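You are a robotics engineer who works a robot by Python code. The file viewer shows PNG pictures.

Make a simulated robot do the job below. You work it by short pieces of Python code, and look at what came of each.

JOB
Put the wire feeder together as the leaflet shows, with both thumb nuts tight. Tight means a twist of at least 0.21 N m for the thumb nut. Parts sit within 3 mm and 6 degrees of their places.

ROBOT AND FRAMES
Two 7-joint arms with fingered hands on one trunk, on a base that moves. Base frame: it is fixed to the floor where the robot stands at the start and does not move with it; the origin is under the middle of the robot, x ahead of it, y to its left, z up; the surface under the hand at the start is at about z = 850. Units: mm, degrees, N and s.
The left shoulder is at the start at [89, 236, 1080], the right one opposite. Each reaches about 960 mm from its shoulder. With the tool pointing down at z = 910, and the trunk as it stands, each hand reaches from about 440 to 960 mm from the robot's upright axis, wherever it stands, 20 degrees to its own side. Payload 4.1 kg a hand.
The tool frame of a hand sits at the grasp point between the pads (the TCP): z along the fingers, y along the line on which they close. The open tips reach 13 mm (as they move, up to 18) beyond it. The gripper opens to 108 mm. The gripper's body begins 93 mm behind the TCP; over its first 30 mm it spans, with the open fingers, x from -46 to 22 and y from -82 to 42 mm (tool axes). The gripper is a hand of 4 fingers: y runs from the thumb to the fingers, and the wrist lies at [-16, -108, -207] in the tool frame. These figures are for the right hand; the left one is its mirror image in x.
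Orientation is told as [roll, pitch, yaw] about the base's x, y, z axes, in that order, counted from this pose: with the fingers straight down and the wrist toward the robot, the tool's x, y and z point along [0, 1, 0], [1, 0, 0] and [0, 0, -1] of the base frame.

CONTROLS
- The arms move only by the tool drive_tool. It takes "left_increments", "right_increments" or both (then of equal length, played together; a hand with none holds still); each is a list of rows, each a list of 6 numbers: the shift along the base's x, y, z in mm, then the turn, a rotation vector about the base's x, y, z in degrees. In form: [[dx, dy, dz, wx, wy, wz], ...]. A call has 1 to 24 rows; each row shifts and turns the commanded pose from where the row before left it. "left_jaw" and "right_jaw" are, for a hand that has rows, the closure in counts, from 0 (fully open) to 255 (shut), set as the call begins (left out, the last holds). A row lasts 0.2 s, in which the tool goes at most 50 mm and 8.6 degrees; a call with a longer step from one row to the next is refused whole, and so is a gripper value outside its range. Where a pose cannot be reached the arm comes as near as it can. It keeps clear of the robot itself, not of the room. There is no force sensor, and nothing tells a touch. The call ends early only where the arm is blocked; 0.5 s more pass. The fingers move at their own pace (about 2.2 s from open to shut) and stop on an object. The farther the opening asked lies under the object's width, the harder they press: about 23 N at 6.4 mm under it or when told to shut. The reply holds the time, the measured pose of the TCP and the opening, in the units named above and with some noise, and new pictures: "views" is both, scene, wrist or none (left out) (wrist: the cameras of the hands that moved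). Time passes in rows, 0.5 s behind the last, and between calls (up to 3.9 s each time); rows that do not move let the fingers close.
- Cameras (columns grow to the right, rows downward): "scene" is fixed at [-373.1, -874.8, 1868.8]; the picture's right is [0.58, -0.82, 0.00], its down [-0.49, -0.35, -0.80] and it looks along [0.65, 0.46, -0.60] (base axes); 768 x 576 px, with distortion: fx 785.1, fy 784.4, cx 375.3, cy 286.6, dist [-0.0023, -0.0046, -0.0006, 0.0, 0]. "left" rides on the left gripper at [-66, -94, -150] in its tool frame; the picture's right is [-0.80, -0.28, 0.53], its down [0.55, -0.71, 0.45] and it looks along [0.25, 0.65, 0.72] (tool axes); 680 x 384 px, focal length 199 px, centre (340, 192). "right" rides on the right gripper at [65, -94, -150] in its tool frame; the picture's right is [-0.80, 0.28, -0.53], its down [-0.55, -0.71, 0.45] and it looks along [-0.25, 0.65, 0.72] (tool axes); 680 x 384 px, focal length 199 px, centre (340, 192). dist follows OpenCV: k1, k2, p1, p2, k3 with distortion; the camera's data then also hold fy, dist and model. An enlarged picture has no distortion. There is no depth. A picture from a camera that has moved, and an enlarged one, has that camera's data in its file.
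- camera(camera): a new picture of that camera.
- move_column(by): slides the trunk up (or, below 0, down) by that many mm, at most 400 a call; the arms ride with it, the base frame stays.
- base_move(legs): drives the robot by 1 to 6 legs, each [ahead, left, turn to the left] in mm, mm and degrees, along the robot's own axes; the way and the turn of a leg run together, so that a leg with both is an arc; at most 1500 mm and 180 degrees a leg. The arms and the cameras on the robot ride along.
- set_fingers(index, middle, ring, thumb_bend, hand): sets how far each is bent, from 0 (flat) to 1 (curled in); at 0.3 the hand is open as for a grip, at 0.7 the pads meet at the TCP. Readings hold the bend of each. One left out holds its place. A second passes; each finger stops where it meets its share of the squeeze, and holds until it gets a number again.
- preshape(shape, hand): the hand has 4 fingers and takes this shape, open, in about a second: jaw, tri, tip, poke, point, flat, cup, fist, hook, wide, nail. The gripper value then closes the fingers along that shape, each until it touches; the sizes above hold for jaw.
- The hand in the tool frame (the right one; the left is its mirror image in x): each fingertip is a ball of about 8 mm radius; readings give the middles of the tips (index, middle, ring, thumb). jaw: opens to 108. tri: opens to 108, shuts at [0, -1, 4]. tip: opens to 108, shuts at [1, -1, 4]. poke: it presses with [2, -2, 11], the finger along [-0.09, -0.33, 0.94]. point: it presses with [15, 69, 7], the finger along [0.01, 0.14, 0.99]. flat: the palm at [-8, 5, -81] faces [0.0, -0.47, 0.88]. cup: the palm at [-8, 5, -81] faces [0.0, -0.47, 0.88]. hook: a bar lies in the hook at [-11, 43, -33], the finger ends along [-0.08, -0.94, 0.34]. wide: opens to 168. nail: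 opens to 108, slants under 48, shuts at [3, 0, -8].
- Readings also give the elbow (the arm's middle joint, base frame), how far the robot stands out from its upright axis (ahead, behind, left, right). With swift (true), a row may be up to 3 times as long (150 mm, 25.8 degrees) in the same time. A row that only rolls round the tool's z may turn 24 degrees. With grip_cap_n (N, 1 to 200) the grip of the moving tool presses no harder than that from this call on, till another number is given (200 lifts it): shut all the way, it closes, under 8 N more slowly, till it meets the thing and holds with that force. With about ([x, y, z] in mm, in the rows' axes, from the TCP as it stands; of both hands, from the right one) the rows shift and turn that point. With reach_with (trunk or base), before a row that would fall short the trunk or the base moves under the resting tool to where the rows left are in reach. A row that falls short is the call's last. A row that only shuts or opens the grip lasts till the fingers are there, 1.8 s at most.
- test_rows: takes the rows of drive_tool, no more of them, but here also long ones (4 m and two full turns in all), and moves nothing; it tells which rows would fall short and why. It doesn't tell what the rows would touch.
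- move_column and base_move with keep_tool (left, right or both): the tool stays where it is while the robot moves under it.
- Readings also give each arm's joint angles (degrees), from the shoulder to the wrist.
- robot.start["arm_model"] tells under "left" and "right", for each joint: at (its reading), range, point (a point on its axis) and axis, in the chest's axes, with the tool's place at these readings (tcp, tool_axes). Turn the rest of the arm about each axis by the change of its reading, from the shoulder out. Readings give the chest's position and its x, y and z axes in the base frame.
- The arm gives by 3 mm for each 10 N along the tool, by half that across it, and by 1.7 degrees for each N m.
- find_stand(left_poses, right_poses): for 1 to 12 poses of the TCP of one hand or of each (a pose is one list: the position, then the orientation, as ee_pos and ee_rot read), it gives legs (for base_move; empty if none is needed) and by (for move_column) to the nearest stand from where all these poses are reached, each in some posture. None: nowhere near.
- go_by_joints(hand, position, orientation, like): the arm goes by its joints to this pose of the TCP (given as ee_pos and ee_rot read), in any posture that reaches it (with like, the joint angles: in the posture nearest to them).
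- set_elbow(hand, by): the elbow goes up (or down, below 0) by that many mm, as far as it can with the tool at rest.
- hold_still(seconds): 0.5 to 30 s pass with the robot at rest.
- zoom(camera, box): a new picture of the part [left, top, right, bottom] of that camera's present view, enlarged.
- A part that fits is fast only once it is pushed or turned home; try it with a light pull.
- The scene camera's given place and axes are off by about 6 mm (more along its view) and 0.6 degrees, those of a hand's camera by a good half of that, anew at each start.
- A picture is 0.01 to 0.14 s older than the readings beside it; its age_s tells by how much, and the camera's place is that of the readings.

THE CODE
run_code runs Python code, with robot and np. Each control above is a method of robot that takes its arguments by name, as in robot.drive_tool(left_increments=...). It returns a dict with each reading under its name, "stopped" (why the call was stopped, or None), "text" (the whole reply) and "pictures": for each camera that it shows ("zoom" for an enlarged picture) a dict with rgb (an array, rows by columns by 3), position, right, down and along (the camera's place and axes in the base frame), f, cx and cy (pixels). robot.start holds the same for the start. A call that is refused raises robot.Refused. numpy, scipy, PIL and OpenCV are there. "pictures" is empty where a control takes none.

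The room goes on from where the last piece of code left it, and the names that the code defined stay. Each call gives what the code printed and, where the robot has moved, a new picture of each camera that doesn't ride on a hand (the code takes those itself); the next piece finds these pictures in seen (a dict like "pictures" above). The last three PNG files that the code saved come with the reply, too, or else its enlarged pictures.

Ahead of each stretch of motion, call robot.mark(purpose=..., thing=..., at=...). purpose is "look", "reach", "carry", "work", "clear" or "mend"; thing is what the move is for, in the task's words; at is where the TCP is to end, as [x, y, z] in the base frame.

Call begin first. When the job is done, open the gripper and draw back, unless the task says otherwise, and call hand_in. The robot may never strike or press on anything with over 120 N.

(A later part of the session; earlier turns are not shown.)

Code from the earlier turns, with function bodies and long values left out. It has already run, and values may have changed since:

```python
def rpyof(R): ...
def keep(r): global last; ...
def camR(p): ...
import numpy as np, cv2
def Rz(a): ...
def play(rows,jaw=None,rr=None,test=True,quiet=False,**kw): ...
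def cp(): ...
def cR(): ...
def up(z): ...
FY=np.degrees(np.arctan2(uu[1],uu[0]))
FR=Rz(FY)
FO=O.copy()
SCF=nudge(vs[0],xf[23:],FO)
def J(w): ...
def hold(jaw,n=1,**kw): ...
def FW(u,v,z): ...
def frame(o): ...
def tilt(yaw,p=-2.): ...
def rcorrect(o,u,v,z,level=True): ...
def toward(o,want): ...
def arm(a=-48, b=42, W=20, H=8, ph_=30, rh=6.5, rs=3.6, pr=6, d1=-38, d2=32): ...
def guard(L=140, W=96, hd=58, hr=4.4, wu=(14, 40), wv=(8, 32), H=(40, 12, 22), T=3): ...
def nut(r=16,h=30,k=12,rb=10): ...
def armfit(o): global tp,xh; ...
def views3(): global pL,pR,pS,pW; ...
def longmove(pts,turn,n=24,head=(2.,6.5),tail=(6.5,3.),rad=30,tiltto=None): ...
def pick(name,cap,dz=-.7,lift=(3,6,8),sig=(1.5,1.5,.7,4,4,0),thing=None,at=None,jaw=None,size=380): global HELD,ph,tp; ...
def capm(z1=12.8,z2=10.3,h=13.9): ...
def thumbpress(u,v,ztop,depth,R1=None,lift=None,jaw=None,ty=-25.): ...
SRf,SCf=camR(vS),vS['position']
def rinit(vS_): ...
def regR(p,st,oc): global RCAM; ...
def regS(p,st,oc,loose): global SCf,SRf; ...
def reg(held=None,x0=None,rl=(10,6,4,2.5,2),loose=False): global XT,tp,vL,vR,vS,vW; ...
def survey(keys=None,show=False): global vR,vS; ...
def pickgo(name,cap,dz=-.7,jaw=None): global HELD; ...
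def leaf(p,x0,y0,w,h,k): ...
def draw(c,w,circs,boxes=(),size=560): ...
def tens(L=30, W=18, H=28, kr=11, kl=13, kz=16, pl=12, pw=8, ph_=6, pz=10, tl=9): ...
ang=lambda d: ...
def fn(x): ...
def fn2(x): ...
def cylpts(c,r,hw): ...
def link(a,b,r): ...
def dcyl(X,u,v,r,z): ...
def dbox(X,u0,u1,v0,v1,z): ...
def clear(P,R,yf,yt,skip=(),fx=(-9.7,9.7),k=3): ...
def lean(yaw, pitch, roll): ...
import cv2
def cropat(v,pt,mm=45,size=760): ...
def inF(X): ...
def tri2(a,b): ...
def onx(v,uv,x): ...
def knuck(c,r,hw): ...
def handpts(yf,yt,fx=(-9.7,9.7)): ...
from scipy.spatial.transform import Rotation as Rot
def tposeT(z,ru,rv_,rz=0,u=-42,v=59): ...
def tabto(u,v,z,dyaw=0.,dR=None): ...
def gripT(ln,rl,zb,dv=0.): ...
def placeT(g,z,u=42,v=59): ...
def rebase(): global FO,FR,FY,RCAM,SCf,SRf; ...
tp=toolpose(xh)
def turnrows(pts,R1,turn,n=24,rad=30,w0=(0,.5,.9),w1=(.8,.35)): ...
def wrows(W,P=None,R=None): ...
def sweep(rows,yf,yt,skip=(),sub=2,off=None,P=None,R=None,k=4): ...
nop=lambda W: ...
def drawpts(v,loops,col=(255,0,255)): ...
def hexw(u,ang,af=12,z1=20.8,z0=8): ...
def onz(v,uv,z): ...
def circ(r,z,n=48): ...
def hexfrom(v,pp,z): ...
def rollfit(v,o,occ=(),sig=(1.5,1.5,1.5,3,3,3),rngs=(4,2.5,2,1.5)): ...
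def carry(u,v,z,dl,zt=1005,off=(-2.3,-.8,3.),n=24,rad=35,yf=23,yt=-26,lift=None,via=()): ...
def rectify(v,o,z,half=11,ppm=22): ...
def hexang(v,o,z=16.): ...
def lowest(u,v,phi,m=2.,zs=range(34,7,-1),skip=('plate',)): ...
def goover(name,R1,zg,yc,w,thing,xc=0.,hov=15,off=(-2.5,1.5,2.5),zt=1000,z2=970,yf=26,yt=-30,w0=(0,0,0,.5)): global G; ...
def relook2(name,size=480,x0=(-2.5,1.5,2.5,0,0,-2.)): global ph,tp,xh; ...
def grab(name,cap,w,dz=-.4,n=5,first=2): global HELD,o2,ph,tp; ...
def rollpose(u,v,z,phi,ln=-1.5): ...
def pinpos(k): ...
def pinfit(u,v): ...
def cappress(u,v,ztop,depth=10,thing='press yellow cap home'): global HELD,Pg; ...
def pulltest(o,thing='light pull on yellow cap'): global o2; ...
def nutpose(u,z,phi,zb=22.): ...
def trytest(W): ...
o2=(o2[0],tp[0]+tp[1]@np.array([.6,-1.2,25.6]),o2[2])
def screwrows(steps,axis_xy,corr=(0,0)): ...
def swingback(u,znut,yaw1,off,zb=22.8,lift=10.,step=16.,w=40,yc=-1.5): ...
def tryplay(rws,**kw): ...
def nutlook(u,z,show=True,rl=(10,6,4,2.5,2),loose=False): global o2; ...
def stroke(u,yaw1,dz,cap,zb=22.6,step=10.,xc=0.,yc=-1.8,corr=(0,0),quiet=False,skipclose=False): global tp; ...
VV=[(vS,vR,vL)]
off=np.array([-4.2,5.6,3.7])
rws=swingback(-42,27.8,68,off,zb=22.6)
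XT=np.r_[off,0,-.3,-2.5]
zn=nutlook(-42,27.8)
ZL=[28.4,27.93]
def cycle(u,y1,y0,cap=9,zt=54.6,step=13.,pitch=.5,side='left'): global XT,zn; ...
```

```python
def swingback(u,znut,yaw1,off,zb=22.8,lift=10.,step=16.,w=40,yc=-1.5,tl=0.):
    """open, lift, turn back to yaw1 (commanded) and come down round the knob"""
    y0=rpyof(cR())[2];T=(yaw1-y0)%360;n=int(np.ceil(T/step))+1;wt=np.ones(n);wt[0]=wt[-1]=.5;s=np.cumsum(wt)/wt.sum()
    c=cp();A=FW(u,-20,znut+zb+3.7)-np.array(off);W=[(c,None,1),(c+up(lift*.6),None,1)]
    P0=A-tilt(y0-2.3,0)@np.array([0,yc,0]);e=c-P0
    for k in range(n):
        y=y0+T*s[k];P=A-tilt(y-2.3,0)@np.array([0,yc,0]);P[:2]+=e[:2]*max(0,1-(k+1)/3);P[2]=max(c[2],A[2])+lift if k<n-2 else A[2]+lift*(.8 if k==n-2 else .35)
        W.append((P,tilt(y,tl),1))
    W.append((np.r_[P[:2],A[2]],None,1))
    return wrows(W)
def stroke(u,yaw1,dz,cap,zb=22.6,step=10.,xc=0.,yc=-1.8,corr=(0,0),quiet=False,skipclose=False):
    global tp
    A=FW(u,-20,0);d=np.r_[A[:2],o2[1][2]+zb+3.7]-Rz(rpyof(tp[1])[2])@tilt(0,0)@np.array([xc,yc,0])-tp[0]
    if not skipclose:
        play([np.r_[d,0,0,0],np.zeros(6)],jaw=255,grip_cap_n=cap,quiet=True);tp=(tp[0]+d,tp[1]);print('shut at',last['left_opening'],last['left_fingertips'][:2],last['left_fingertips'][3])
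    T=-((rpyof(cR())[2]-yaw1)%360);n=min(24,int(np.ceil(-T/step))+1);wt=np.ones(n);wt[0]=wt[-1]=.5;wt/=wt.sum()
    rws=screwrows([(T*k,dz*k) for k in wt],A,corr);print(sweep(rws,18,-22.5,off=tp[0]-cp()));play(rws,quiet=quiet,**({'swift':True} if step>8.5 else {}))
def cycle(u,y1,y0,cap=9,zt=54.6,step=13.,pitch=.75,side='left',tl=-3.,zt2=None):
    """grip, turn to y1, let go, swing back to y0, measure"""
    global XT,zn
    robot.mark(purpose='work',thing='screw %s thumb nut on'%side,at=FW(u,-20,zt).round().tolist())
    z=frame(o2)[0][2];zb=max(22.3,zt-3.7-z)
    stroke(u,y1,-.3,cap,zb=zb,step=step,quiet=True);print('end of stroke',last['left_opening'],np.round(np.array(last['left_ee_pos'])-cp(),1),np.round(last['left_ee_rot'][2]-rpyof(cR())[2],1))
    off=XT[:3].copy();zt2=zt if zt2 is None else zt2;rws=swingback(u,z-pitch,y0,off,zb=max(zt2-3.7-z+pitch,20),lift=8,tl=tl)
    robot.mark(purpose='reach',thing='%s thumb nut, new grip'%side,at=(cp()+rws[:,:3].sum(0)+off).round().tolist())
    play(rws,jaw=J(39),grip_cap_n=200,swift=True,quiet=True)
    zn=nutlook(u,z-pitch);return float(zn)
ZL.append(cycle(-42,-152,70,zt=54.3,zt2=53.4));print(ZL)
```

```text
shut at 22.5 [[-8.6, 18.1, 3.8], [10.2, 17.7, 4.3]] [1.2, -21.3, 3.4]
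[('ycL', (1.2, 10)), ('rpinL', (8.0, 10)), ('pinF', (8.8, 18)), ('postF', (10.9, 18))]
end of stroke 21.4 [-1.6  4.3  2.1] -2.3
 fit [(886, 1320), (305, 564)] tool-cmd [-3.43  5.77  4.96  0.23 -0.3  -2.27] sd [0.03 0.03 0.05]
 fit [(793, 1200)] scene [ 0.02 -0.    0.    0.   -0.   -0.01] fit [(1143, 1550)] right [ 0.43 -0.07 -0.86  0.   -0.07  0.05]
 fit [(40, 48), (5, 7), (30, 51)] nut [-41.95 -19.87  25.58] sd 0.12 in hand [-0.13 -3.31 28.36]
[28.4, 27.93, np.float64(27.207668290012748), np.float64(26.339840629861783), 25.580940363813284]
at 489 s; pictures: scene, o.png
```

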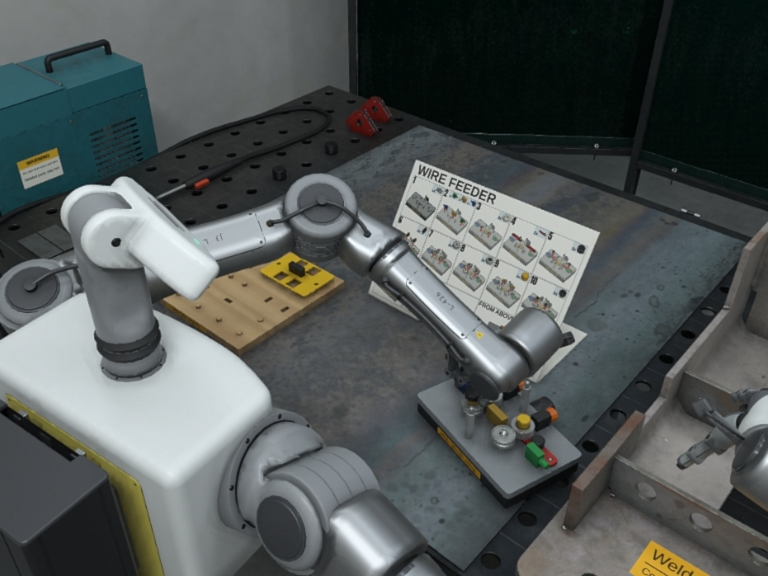

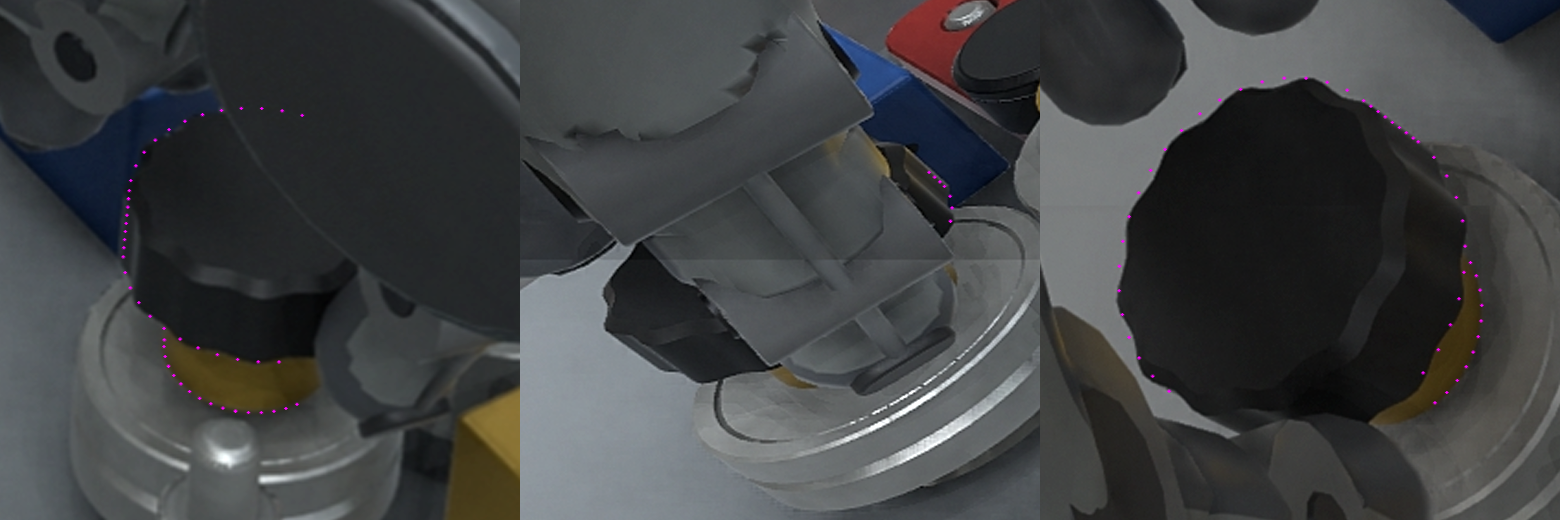

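```python
ZL.append(cycle(-42,-152,-73,zt=53.4,zt2=49.3,tl=-1.5));print(ZL);print(clear(tp[0],tp[1],26,-27.5))
```

```text
shut at 23.6 [[-9.3, 18.1, 4.1], [10.9, 18.1, 4.2]] [0.3, -21.4, 3.1]
[('ycL', (1.6, 9)), ('rpinL', (8.1, 5)), ('pinF', (9.6, 2)), ('postF', (11.5, 18))]
end of stroke 23.5 [-1.6  5.9  3.2] -2.1
 fit [(676, 980), (201, 517)] tool-cmd [-2.3   4.09  5.18 -0.27  0.27 -2.21] sd [0.04 0.06 0.09]
 fit [(1001, 1418)] scene [-0.05  0.    0.   -0.    0.    0.02] fit [(912, 1385)] right [ 0.78 -0.24 -0.92  0.07 -0.08  0.03]
 fit [(49, 66), (35, 45), (24, 47)] nut [-42.01 -19.98  24.81] sd 0.09 in hand [-0.49 -4.14 24.6 ]
[28.4, 27.93, np.float64(27.207668290012748), np.float64(26.339840629861783), 25.580940363813284, 24.809324977301344]
[('ycL', 5.1), ('brass', 7.9), ('prL', 11.3)]
at 498 s; pictures: scene, o.png
```

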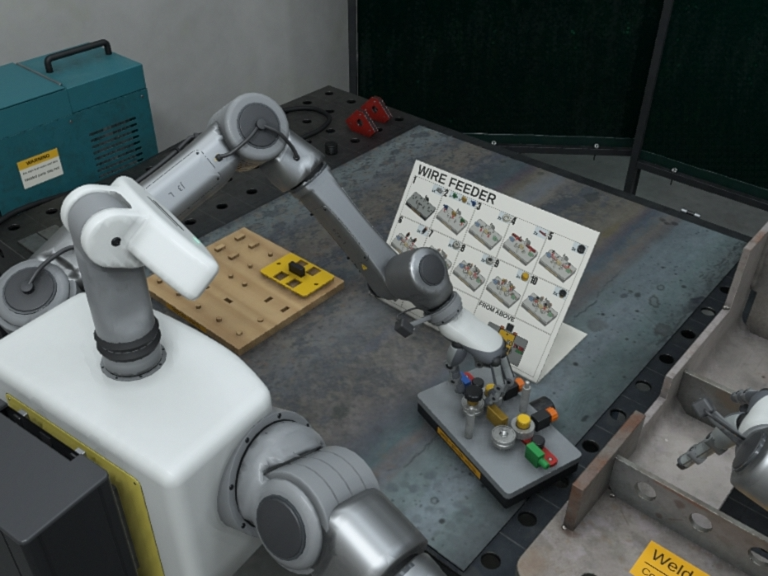

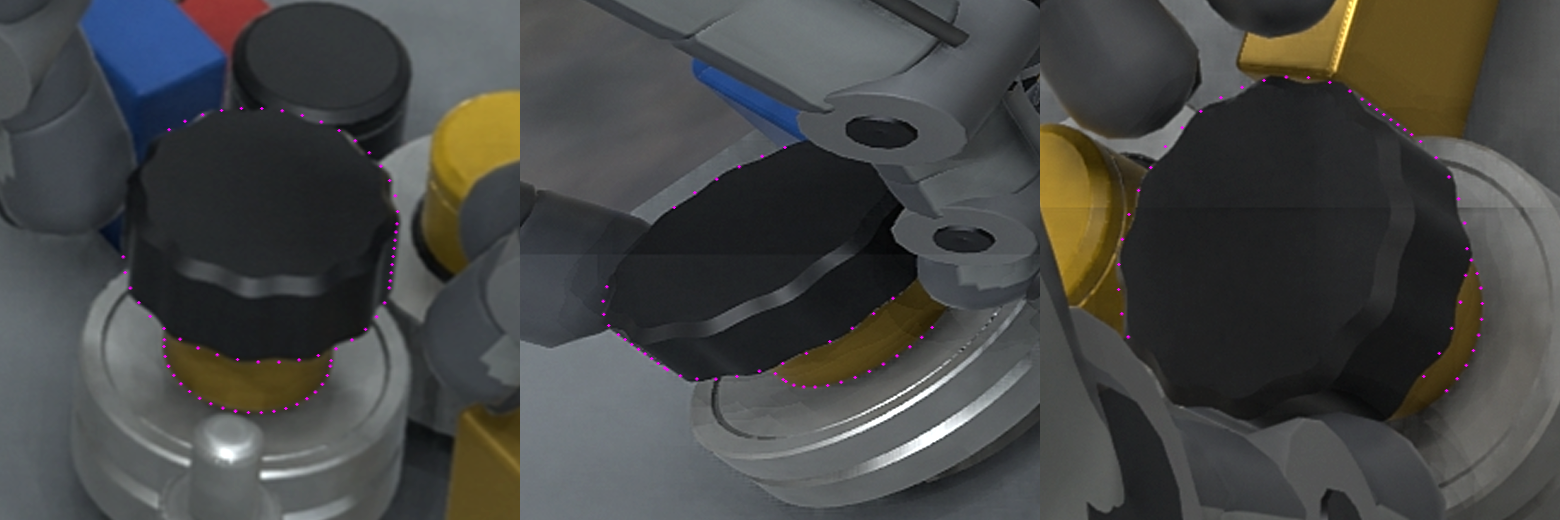

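```python
def lobes(v,o,ztop=24.9,occ=(),show=False):
    """phase of the 12 lobes (degrees, feeder frame, modulo 30) from the knob's far outline"""
    th=np.radians(np.arange(0,360,1.5));rr=np.arange(13.,18.,.1);C=o[1]+up(ztop)
    tc=FR.T@(v['position']-C);far=np.arctan2(-tc[1],-tc[0]);m=np.cos(th-far)>.25
    th=th[m];P=C+(np.stack([np.outer(np.cos(th),rr),np.outer(np.sin(th),rr),np.zeros((len(th),len(rr)))],-1)@FR.T)
    d=P-v['position'];zz=d@v['along'];im=cv2.remap(cv2.GaussianBlur(v['rgb'],(0,0),1.),(v['cx']+v['f']*(d@v['right'])/zz).astype(np.float32),(v['cy']+v['f']*(d@v['down'])/zz).astype(np.float32),cv2.INTER_LINEAR).astype(float)
    g=np.linalg.norm(np.gradient(cv2.GaussianBlur(im,(0,0),1.2),axis=1),axis=2);k=g[:,4:-4].argmax(1)+4;r=rr[k];w=np.minimum(g.max(1),4.)
    A=np.c_[np.ones_like(th),np.cos(th),np.sin(th),np.cos(12*th),np.sin(12*th)];ww=w.copy()
    for it in range(8):
        c=np.linalg.lstsq(np.r_[A*ww[:,None],[[.5,0,0,0,0],[0,2,0,0,0],[0,0,2,0,0]]],np.r_[r*ww,.5*15.5,0,0],rcond=None)[0];e=r-A@c;ww=w/(1+(e/.2)**2)
    return (np.degrees(np.arctan2(c[4],c[3]))/12)%30,np.hypot(c[3],c[4]).round(2),(abs(e)<.2).mean().round(2)
def lobeall(): 
    out=[lobes(v,o2) for v in (vS,vR,vL)];print('lobes',[(round(float(a),1),float(b),float(c)) for a,b,c in out],'hand yaw',round(float(rpyof(tp[1])[2]-FY),2),'yaw off',XT[5].round(2));return out
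lobeall()
robot.mark(purpose='work',thing='screw left thumb nut down to its seat',at=FW(-42,-20,49).round().tolist())
stroke(-42,-151,-.3,7,zb=20.7,step=8.5)
zn=nutlook(-42,24.5);lobeall()
```

```text
lobes [(15.9, 0.38, 0.54), (18.1, 0.25, 0.53), (15.6, 0.41, 0.64)] hand yaw 38.56 yaw off -2.21
shut at 25.7 [[-9.1, 19.0, 4.3], [10.3, 17.7, 6.1]] [2.2, -24.9, 3.3]
[('ycL', (5.3, 0)), ('brass', (7.2, 3)), ('pinF', (8.1, 10)), ('postF', (10.2, 10))]
t501.7  cmd[ 501.2 -468.9  944.9] yaw -151.0 err[-2.9  3.3  3.8] open 25.5 tips [[-8.8, 17.8, 4.1], [9.8, 16.5, 4.5], [1.5, -23.9, 2.8]] q [101, 5, -124, 45, -6, 79, 58] 
 fit [(394, 770), (91, 343)] tool-cmd [-3.56  4.51  6.29 -0.26  0.34 -2.2 ] sd [0.05 0.06 0.12]
 fit [(924, 1287)] scene [ 0.01 -0.    0.    0.   -0.   -0.01] fit [(1082, 1534)] right [ 0.68 -0.12 -1.03 -0.02 -0.07  0.05]
 fit [(2, 3), (20, 31), (25, 35)] nut [-41.87 -20.08  24.6 ] sd 0.11 in hand [ 0.94 -3.44 25.31]
lobes [(26.2, 0.42, 0.16), (2.6, 0.37, 0.52), (4.4, 0.37, 0.59)] hand yaw -39.44 yaw off -2.2
at 502 s; pictures: scene, o.png
```

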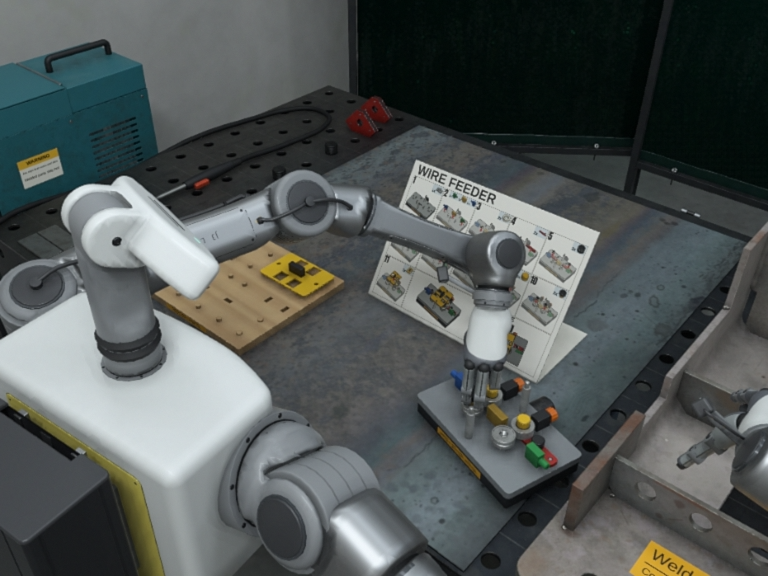

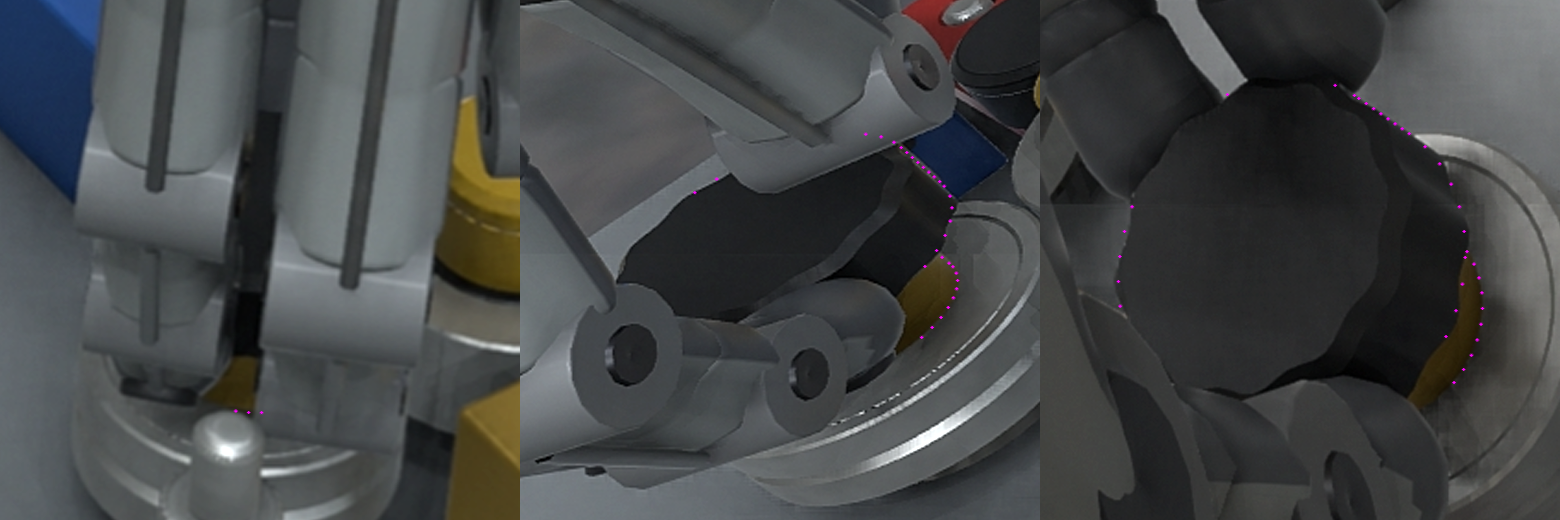

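```python
def regrip(u,y0,zb=20.7,side='left',tl=-1.5,off=None):
    off=np.array(XT[:3] if off is None else off);rws=swingback(u,frame(o2)[0][2],y0,off,zb=zb,lift=4,tl=tl,step=16,yc=-2.5);print(sweep(rws,26,-27.5,off=off))
    robot.mark(purpose='reach',thing='%s thumb nut, new grip'%side,at=(cp()+rws[:,:3].sum(0)+off).round().tolist())
    play(rws,jaw=J(39),grip_cap_n=200,swift=True,quiet=True);nutlook(u,frame(o2)[0][2],show=False);return lobeall()
regrip(-42,-73,off=(-2.5,4.2,5.4))
robot.mark(purpose='work',thing='screw left thumb nut down to its seat',at=FW(-42,-20,49).round().tolist())
stroke(-42,-151,-.3,7,zb=20.7,step=8.5,yc=-2.5)
zn=nutlook(-42,24.4);lobeall()
```

```text
[('ycL', (4.1, 8)), ('postF', (4.7, 0)), ('pinF', (4.8, 0)), ('brass', (7.3, 8))]
 fit [(662, 957), (184, 492)] tool-cmd [-2.95  4.43  5.08 -0.03  0.41 -2.26] sd [0.04 0.07 0.09]
 fit [(975, 1409)] scene [-0.01 -0.    0.   -0.    0.    0.01] fit [(907, 1373)] right [ 0.86 -0.02 -0.87  0.04 -0.08  0.03]
 fit [(54, 68), (33, 44), (30, 48)] nut [-41.91 -20.06  24.77] sd 0.09 in hand [ 0.44 -2.72 23.85]
lobes [(3.8, 0.46, 0.64), (3.6, 0.38, 0.57), (7.2, 0.43, 0.5)] hand yaw 38.52 yaw off -2.26
shut at 22.6 [[-9.4, 16.7, 3.5], [9.3, 18.4, 3.8]] [0.9, -23.2, 3.3]
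[('ycL', (5.1, 0)), ('brass', (7.1, 5)), ('pinF', (7.6, 10)), ('postF', (9.5, 10))]
t509.2  cmd[ 501.2 -469.5  945. ] yaw -151.0 err[-3.1  4.   3.4] open 22.7 tips [[-9.4, 16.7, 3.5], [10.2, 17.0, 4.1], [0.9, -23.2, 3.3]] q [100, 5, -122, 44, -8, 80, 59] 
 fit [(391, 756), (86, 326)] tool-cmd [-2.91  5.12  5.67 -0.15  0.56 -2.07] sd [0.06 0.06 0.12]
 fit [(916, 1285)] scene [ 0.01  0.01  0.    0.    0.   -0.01] fit [(1092, 1529)] right [ 0.56 -0.19 -0.98 -0.02 -0.08  0.03]
 fit [(1, 4), (22, 29), (14, 34)] nut [-41.9  -19.95  24.41] sd 0.12 in hand [ 0.76 -3.   24.96]
lobes [(20.7, 0.56, 0.23), (17.7, 0.35, 0.5), (18.3, 0.39, 0.61)] hand yaw -39.3 yaw off -2.07
at 509 s; pictures: scene, o.png
```

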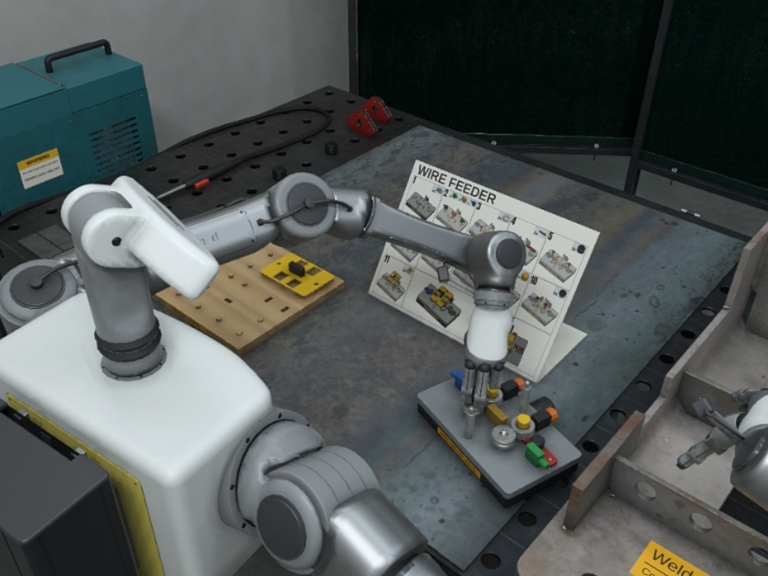

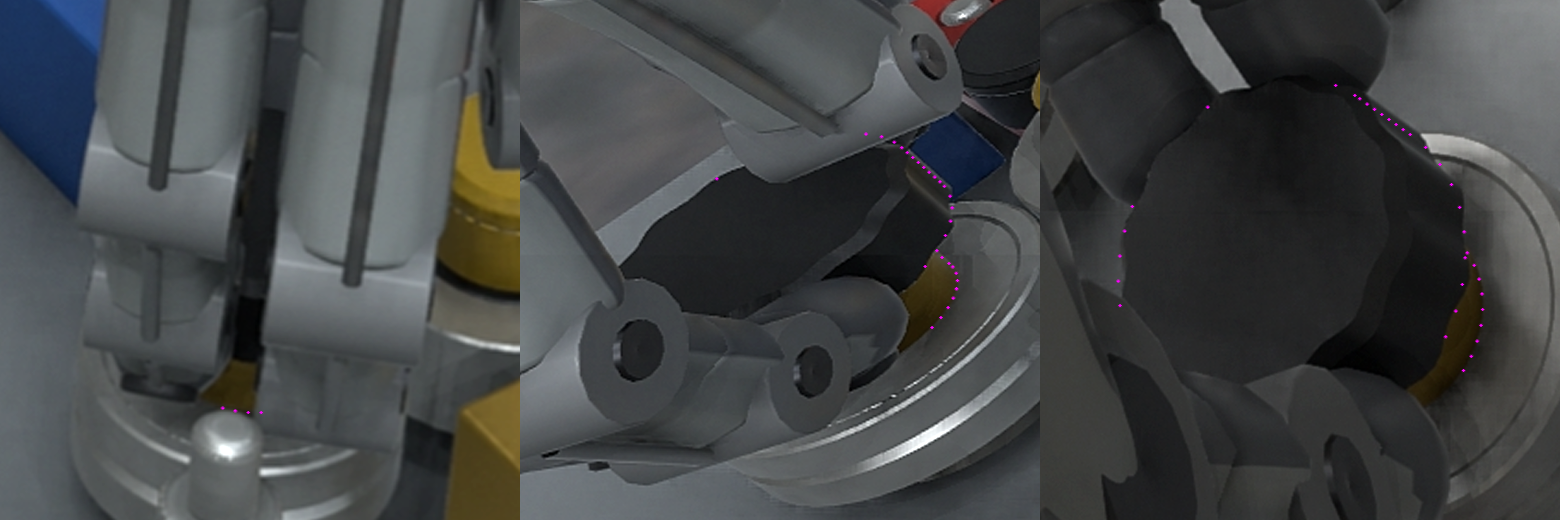

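```python
regrip(-42,-73,off=(-2.9,4.4,5.1))
robot.mark(purpose='work',thing='screw left thumb nut down to its seat',at=FW(-42,-20,49).round().tolist())
stroke(-42,-151,-.3,7,zb=20.7,step=8.5,yc=-2.5)
zn=nutlook(-42,24.3,loose=True);lobeall()
```

```text
[('ycL', (4.1, 8)), ('postF', (4.4, 0)), ('pinF', (4.6, 0)), ('brass', (7.1, 8))]
 fit [(653, 963), (187, 501)] tool-cmd [-2.    5.74  5.77 -0.28  0.66 -2.25] sd [0.04 0.07 0.1 ]
 fit [(983, 1408)] scene [ 0.  0.  0. -0.  0.  0.] fit [(927, 1380)] right [ 0.98  0.06 -0.95  0.04 -0.09  0.04]
 fit [(53, 73), (35, 46), (32, 56)] nut [-42.04 -20.02  24.38] sd 0.09 in hand [-0.89 -2.17 25.07]
lobes [(19.9, 0.29, 0.68), (19.0, 0.31, 0.44), (21.0, 0.58, 0.5)] hand yaw 38.53 yaw off -2.25
shut at 25.6 [[-10.3, 17.5, 3.9], [9.2, 17.3, 4.1]] [2.1, -26.5, 3.2]
[('ycL', (4.9, 0)), ('brass', (6.7, 5)), ('pinF', (7.4, 10)), ('postF', (9.4, 10))]
t515.8  cmd[ 500.3 -470.8  943.9] yaw -151.0 err[-3.2  4.4  4.8] open 22.6 tips [[-8.0, 16.7, 4.4], [10.2, 16.7, 5.0], [1.3, -24.6, 3.8]] q [100, 5, -121, 44, -9, 79, 59] 
 fit [(380, 763), (92, 333)] tool-cmd [-3.16  5.74  6.78 -0.26  0.4  -2.11] sd [0.06 0.06 0.12]
 fit [(916, 1273)] scene [-0.08 -0.03  0.09  0.    0.   -0.  ] fit [(1086, 1531)] right [ 0.63 -0.13 -1.02 -0.01 -0.07  0.03]
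 fit [(2, 2), (22, 28), (21, 34)] nut [-41.83 -20.    24.11] sd 0.12 in hand [ 0.62 -4.28 25.24]
lobes [(21.1, 0.23, 0.14), (5.6, 0.36, 0.35), (6.5, 0.37, 0.57)] hand yaw -39.34 yaw off -2.11
at 516 s; pictures: scene, o.png
```

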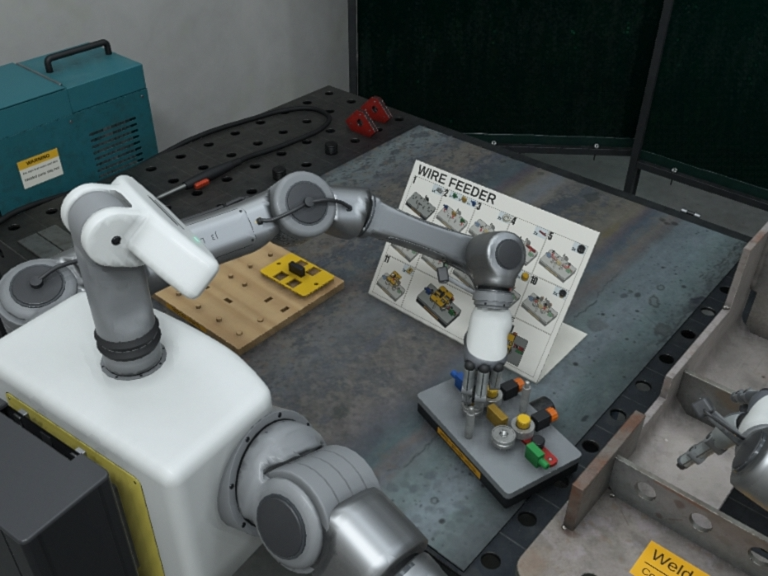

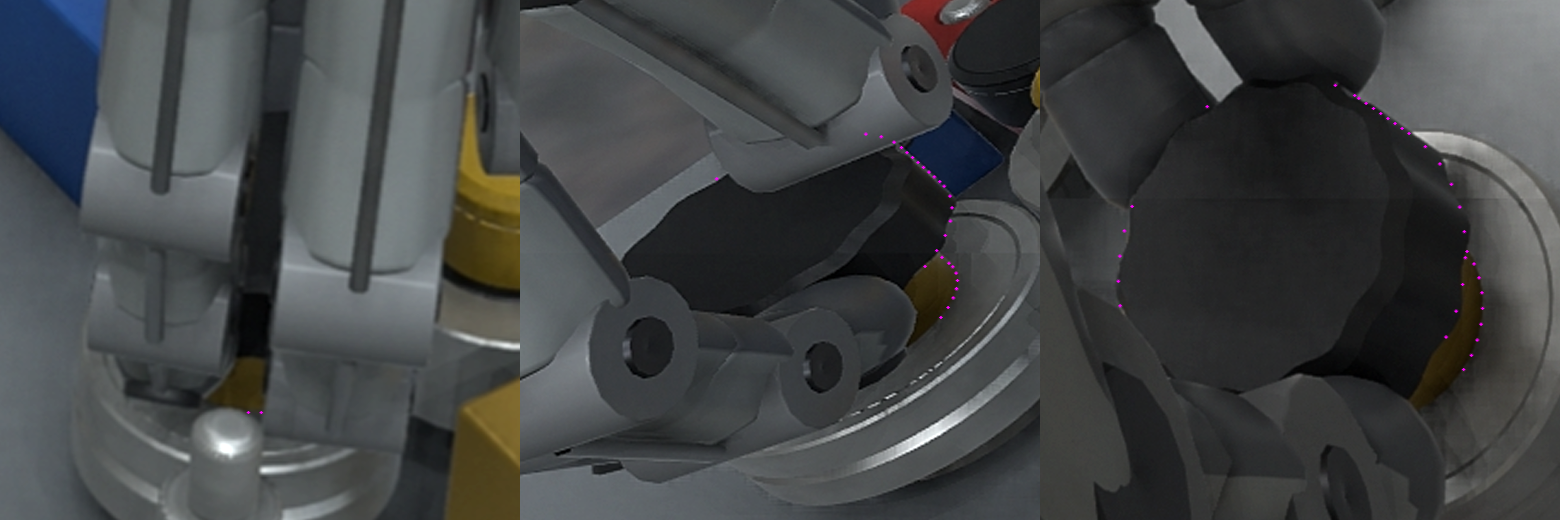

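```python
regrip(-42,-73,off=(-2.4,5.5,5.9))
robot.mark(purpose='work',thing='screw left thumb nut down to its seat',at=FW(-42,-20,49).round().tolist())
stroke(-42,-151,-.2,7,zb=20.7,step=8.5,yc=-2.8)
zn=nutlook(-42,24.0,loose=True);lobeall()
```

```text
[('ycL', (3.9, 8)), ('postF', (4.0, 0)), ('pinF', (4.3, 0)), ('brass', (6.8, 8))]
 fit [(657, 960), (182, 495)] tool-cmd [-1.64  5.69  5.99 -0.58  0.48 -2.24] sd [0.04 0.07 0.09]
 fit [(989, 1417)] scene [-0.01 -0.    0.   -0.   -0.    0.01] fit [(905, 1379)] right [ 1.02  0.03 -1.04  0.06 -0.08  0.04]
 fit [(55, 67), (36, 45), (33, 51)] nut [-41.93 -20.08  24.24] sd 0.09 in hand [-0.62 -3.32 24.28]
lobes [(6.3, 0.45, 0.64), (4.9, 0.52, 0.49), (8.0, 0.6, 0.45)] hand yaw 38.55 yaw off -2.24
shut at 21.2 [[-10.0, 15.7, 3.6], [10.5, 16.9, 5.1]] [1.7, -23.7, 2.8]
[('ycL', (4.8, 0)), ('brass', (6.6, 5)), ('pinF', (7.2, 10)), ('postF', (9.1, 10))]
t523.2  cmd[ 499.6 -470.9  943.6] yaw -151.0 err[-2.   3.3  3.8] open 21.2 tips [[-9.6, 15.7, 4.7], [8.5, 14.9, 4.1], [2.5, -25.2, 3.0]] q [100, 4, -121, 44, -9, 80, 59] 
 fit [(387, 792), (98, 365)] tool-cmd [-2.38  4.47  6.97 -0.13  0.59 -2.24] sd [0.05 0.06 0.11]
 fit [(907, 1275)] scene [-0.01 -0.02  0.03 -0.   -0.01 -0.02] fit [(1056, 1503)] right [ 0.76 -0.47 -1.07  0.02 -0.08  0.04]
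 fit [(3, 3), (24, 29), (19, 37)] nut [-41.85 -20.06  24.02] sd 0.11 in hand [-0.65 -4.78 25.24]
lobes [(3.8, 1.16, 0.22), (5.6, 0.35, 0.39), (6.8, 0.42, 0.66)] hand yaw -39.47 yaw off -2.24
at 523 s; pictures: scene, o.png
```

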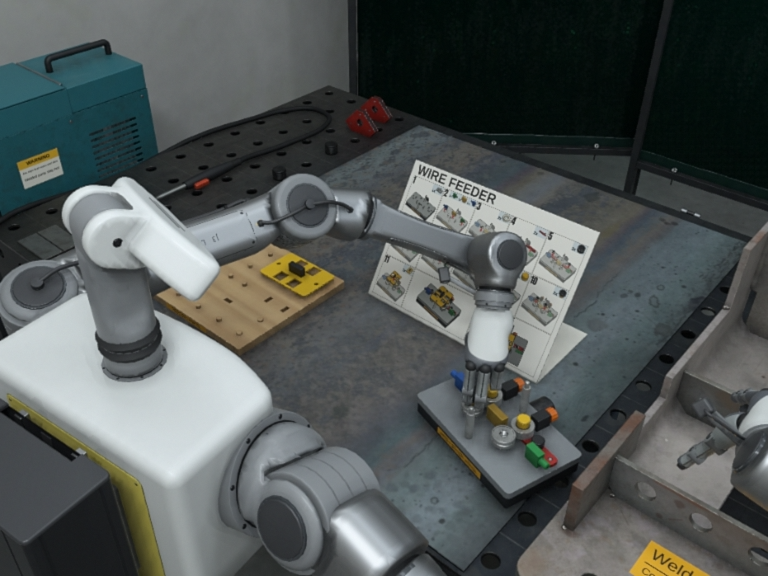

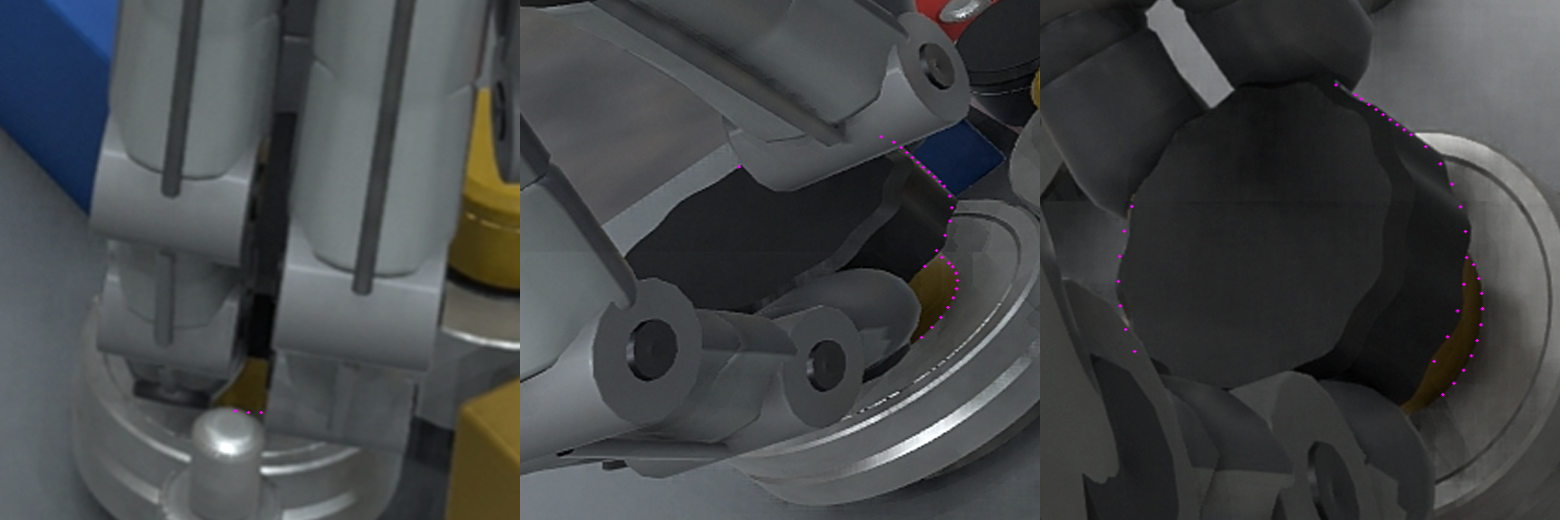

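```python
regrip(-42,-80,zb=20,off=(-1.9,5.5,6.))
robot.mark(purpose='work',thing='tighten left thumb nut',at=FW(-42,-20,48).round().tolist())
def shut(u,cap,zb=20.,xc=0.,yc=-2.5):
    global tp
    A=FW(u,-20,0);d=np.r_[A[:2],o2[1][2]+zb+3.7]-Rz(rpyof(tp[1])[2])@tilt(0,0)@np.array([xc,yc,0])-tp[0]
    play([np.r_[d,0,0,0],np.zeros(6),np.zeros(6)],jaw=255,grip_cap_n=cap,quiet=True);tp=(tp[0]+d,tp[1]);print('shut at',last['left_opening'],last['left_fingertips'])
def fmoved():
    Rr=SRf@camR(SCF).T;print('feeder moved',-(SCf-FO-Rr@(SCF['position']-FO)),-np.degrees(Rot.from_matrix(Rr).as_rotvec()))
def twist(u,a,n):
    play(screwrows([(a/n,0)]*n,FW(u,-20,0)),quiet=True);print('reading yaw off',round(last['left_ee_rot'][2]-rpyof(cR())[2],2),last['left_opening'],last['left_fingertips'])
    nutlook(u,frame(o2)[0][2],loose=True);fmoved();return lobeall()
shut(-42,200);nutlook(-42,24.1,show=False,loose=True);fmoved();lobeall()
twist(-42,-15,3)
```

```text
[('postF', (3.8, 0)), ('pinF', (4.2, 0)), ('brass', (6.1, 8)), ('ycL', (7.4, 8))]
 fit [(628, 888), (166, 435)] tool-cmd [-1.81  4.61  5.93 -0.5   0.55 -1.99] sd [0.04 0.06 0.08]
 fit [(963, 1394)] scene [-0.01  0.02  0.   -0.   -0.    0.02] fit [(924, 1349)] right [ 0.92 -0.16 -1.05  0.08 -0.08  0.03]
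 fit [(65, 74), (29, 38), (29, 48)] nut [-41.96 -20.09  24.14] sd 0.09 in hand [ 0.21 -4.19 23.39]
lobes [(6.2, 0.46, 0.59), (13.2, 0.4, 0.38), (8.1, 0.38, 0.68)] hand yaw 31.79 yaw off -1.99
shut at 21.6 [[-9.4, 15.7, 3.7], [9.3, 16.0, 4.3], [26.9, -6.4, -68.6], [1.5, -22.3, 3.2]]
 fit [(600, 806), (153, 343)] tool-cmd [-2.15  4.36  6.   -0.52  0.44 -2.16] sd [0.04 0.06 0.08]
 fit [(949, 1355)] scene [-0.06 -0.03  0.08  0.01  0.   -0.  ] fit [(955, 1372)] right [ 0.8  -0.35 -1.1   0.05 -0.08  0.02]
 fit [(32, 39), (22, 26), (20, 32)] nut [-41.88 -20.17  24.2 ] sd 0.11 in hand [ 0.36 -3.49 23.6 ]
feeder moved [ 0.53 -0.27 -0.74] [-0.   -0.14 -0.  ]
lobes [(6.0, 0.38, 0.55), (6.5, 0.3, 0.49), (9.1, 0.27, 0.44)] hand yaw 31.62 yaw off -2.16
reading yaw off -1.6 20.7 [[-10.3, 15.7, 4.4], [10.7, 15.3, 4.6], [26.4, -5.1, -71.7], [1.5, -22.3, 3.2]]
 fit [(509, 739), (178, 355)] tool-cmd [-1.44  4.46  5.69 -0.28  0.6  -1.81] sd [0.03 0.05 0.07]
 fit [(901, 1279)] scene [-0.07 -0.03  0.09  0.   -0.01 -0.01] fit [(967, 1372)] right [ 1.22 -0.04 -1.28  0.04 -0.06  0.04]
 fit [(31, 40), (9, 22), (23, 34)] nut [-42.   -20.02  23.85] sd 0.12 in hand [-0.09 -3.28 23.65]
feeder moved [ 0.6  -0.24 -0.83] [-0.01 -0.13  0.01]
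lobes [(1.0, 0.37, 0.46), (29.7, 0.33, 0.26), (3.1, 0.37, 0.47)] hand yaw 16.97 yaw off -1.81
at 529 s; pictures: scene, o.png
```

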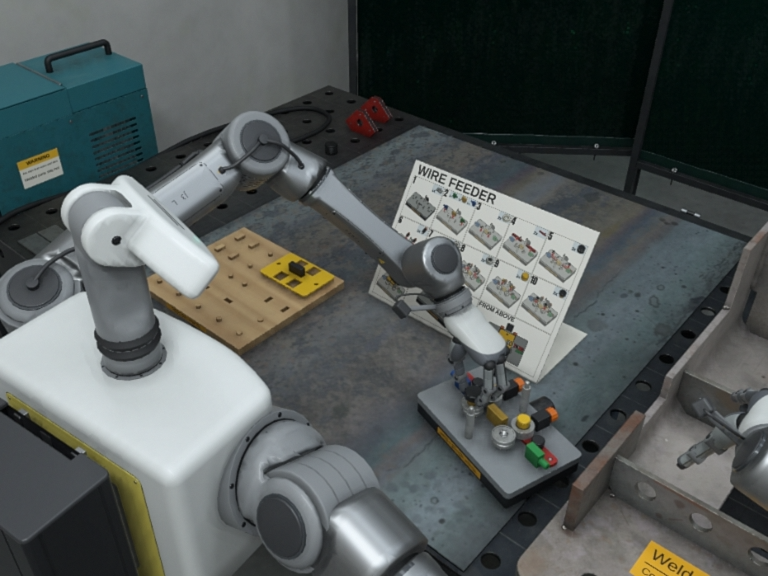

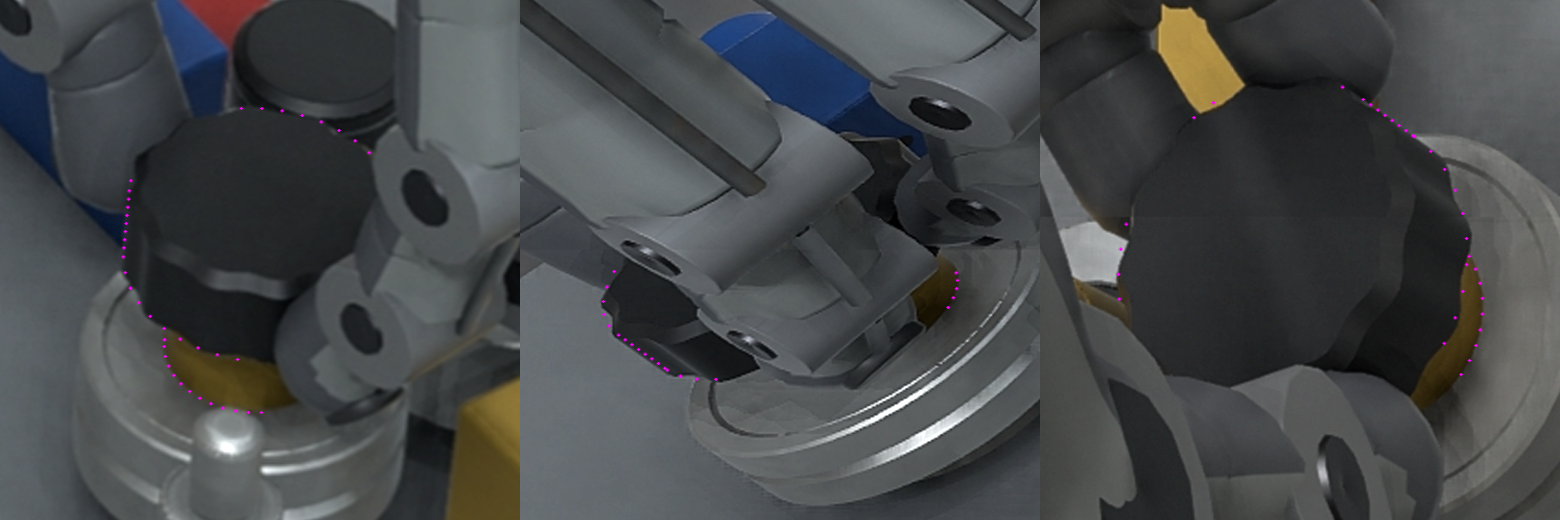

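```python
twist(-42,-22,4)
```

```text
reading yaw off -1.4 20.8 [[-8.3, 15.7, 4.2], [10.7, 15.3, 4.6], [26.4, -5.1, -71.7], [1.2, -21.7, 2.9]]
 fit [(391, 719), (151, 423)] tool-cmd [-1.6   4.6   5.69 -0.11  0.6  -1.5 ] sd [0.04 0.05 0.08]
 fit [(876, 1226)] scene [ 0.   -0.01  0.01 -0.01 -0.01 -0.01] fit [(1015, 1453)] right [ 0.96 -0.3  -1.33  0.02 -0.05  0.03]
 fit [(21, 26), (5, 5), (23, 33)] nut [-41.91 -20.22  24.05] sd 0.15 in hand [-0.11 -3.13 23.46]
feeder moved [ 0.6  -0.22 -0.84] [ 0.   -0.12  0.02]
lobes [(21.6, 0.46, 0.41), (12.6, 1.16, 0.18), (22.0, 0.46, 0.66)] hand yaw -4.72 yaw off -1.5
at 531 s; pictures: scene, o.png
```

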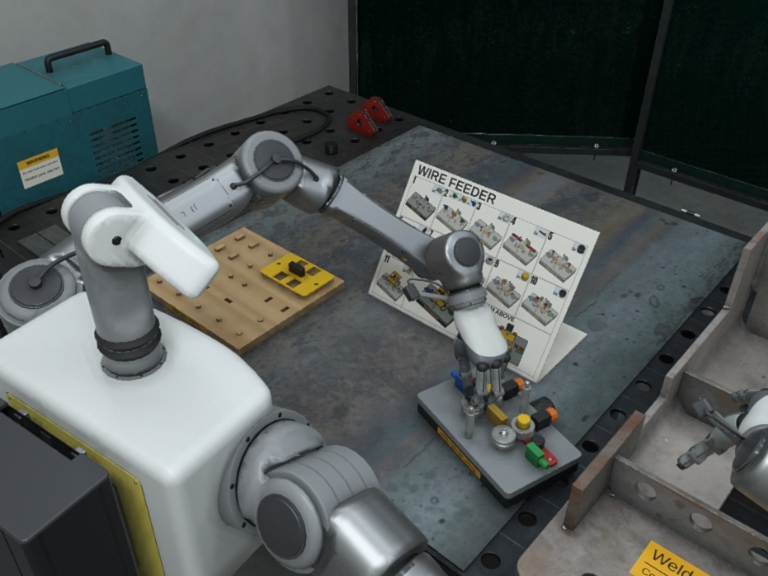

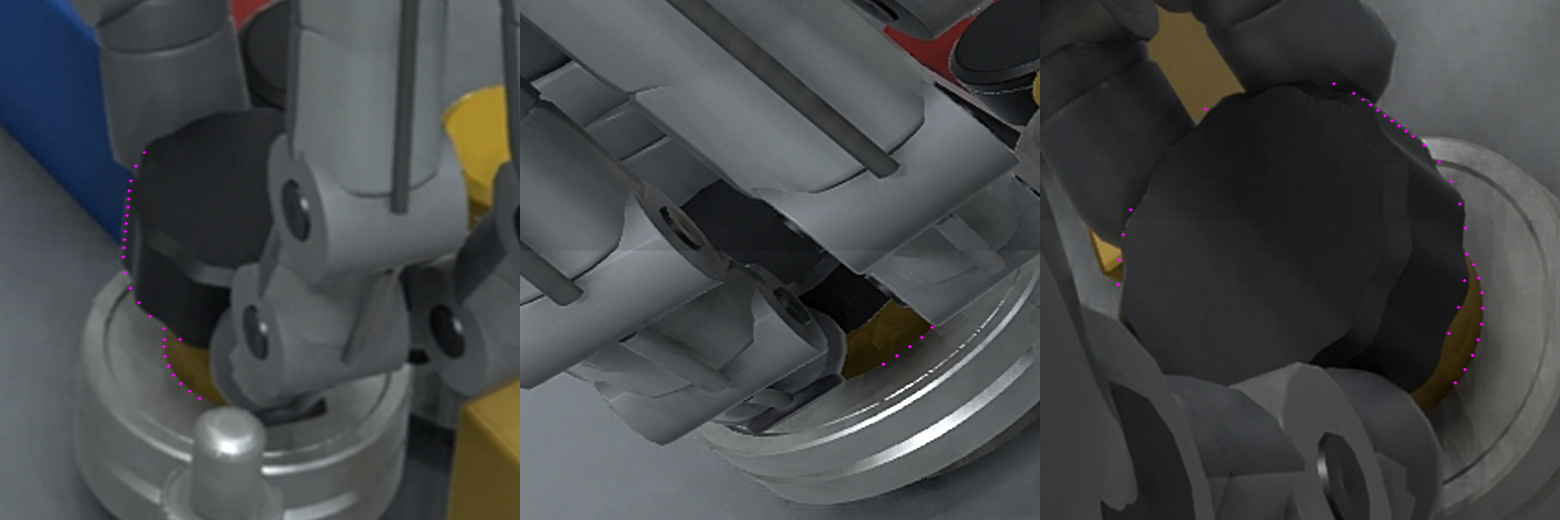

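```python
y_loaded=XT[5];rd=[last['left_ee_rot'][2]]
robot.mark(purpose='clear',thing='left thumb nut',at=(cp()+up(60)).round().tolist())
hold(J(39),n=1,grip_cap_n=200,quiet=True);rd.append(last['left_ee_rot'][2])
nutlook(-42,24.05,loose=True);lobeall();print('spring-back',y_loaded-XT[5],'deg ->',(y_loaded-XT[5])/1.7,'N m; readings',rd)
```

```text
fit [(360, 721), (138, 457)] tool-cmd [-2.69  4.34  5.93 -0.12  0.59 -2.03] sd [0.04 0.05 0.09]
 fit [(841, 1231)] scene [ 0.02  0.02 -0.03  0.    0.    0.01] fit [(1035, 1475)] right [ 0.85 -0.15 -1.16  0.03 -0.07  0.04]
 fit [(33, 38), (23, 52)] nut [-41.98 -20.12  24.09] sd 0.13 in hand [ 0.78 -3.98 23.63]
lobes [(19.7, 0.16, 0.34), (25.8, 0.81, 0.2), (23.8, 0.45, 0.84)] hand yaw -5.25 yaw off -2.03
spring-back 0.5266989932140647 deg -> 0.3098229371847439 N m; readings [-118.4, -119.0]
at 532 s; pictures: scene, o.png
```

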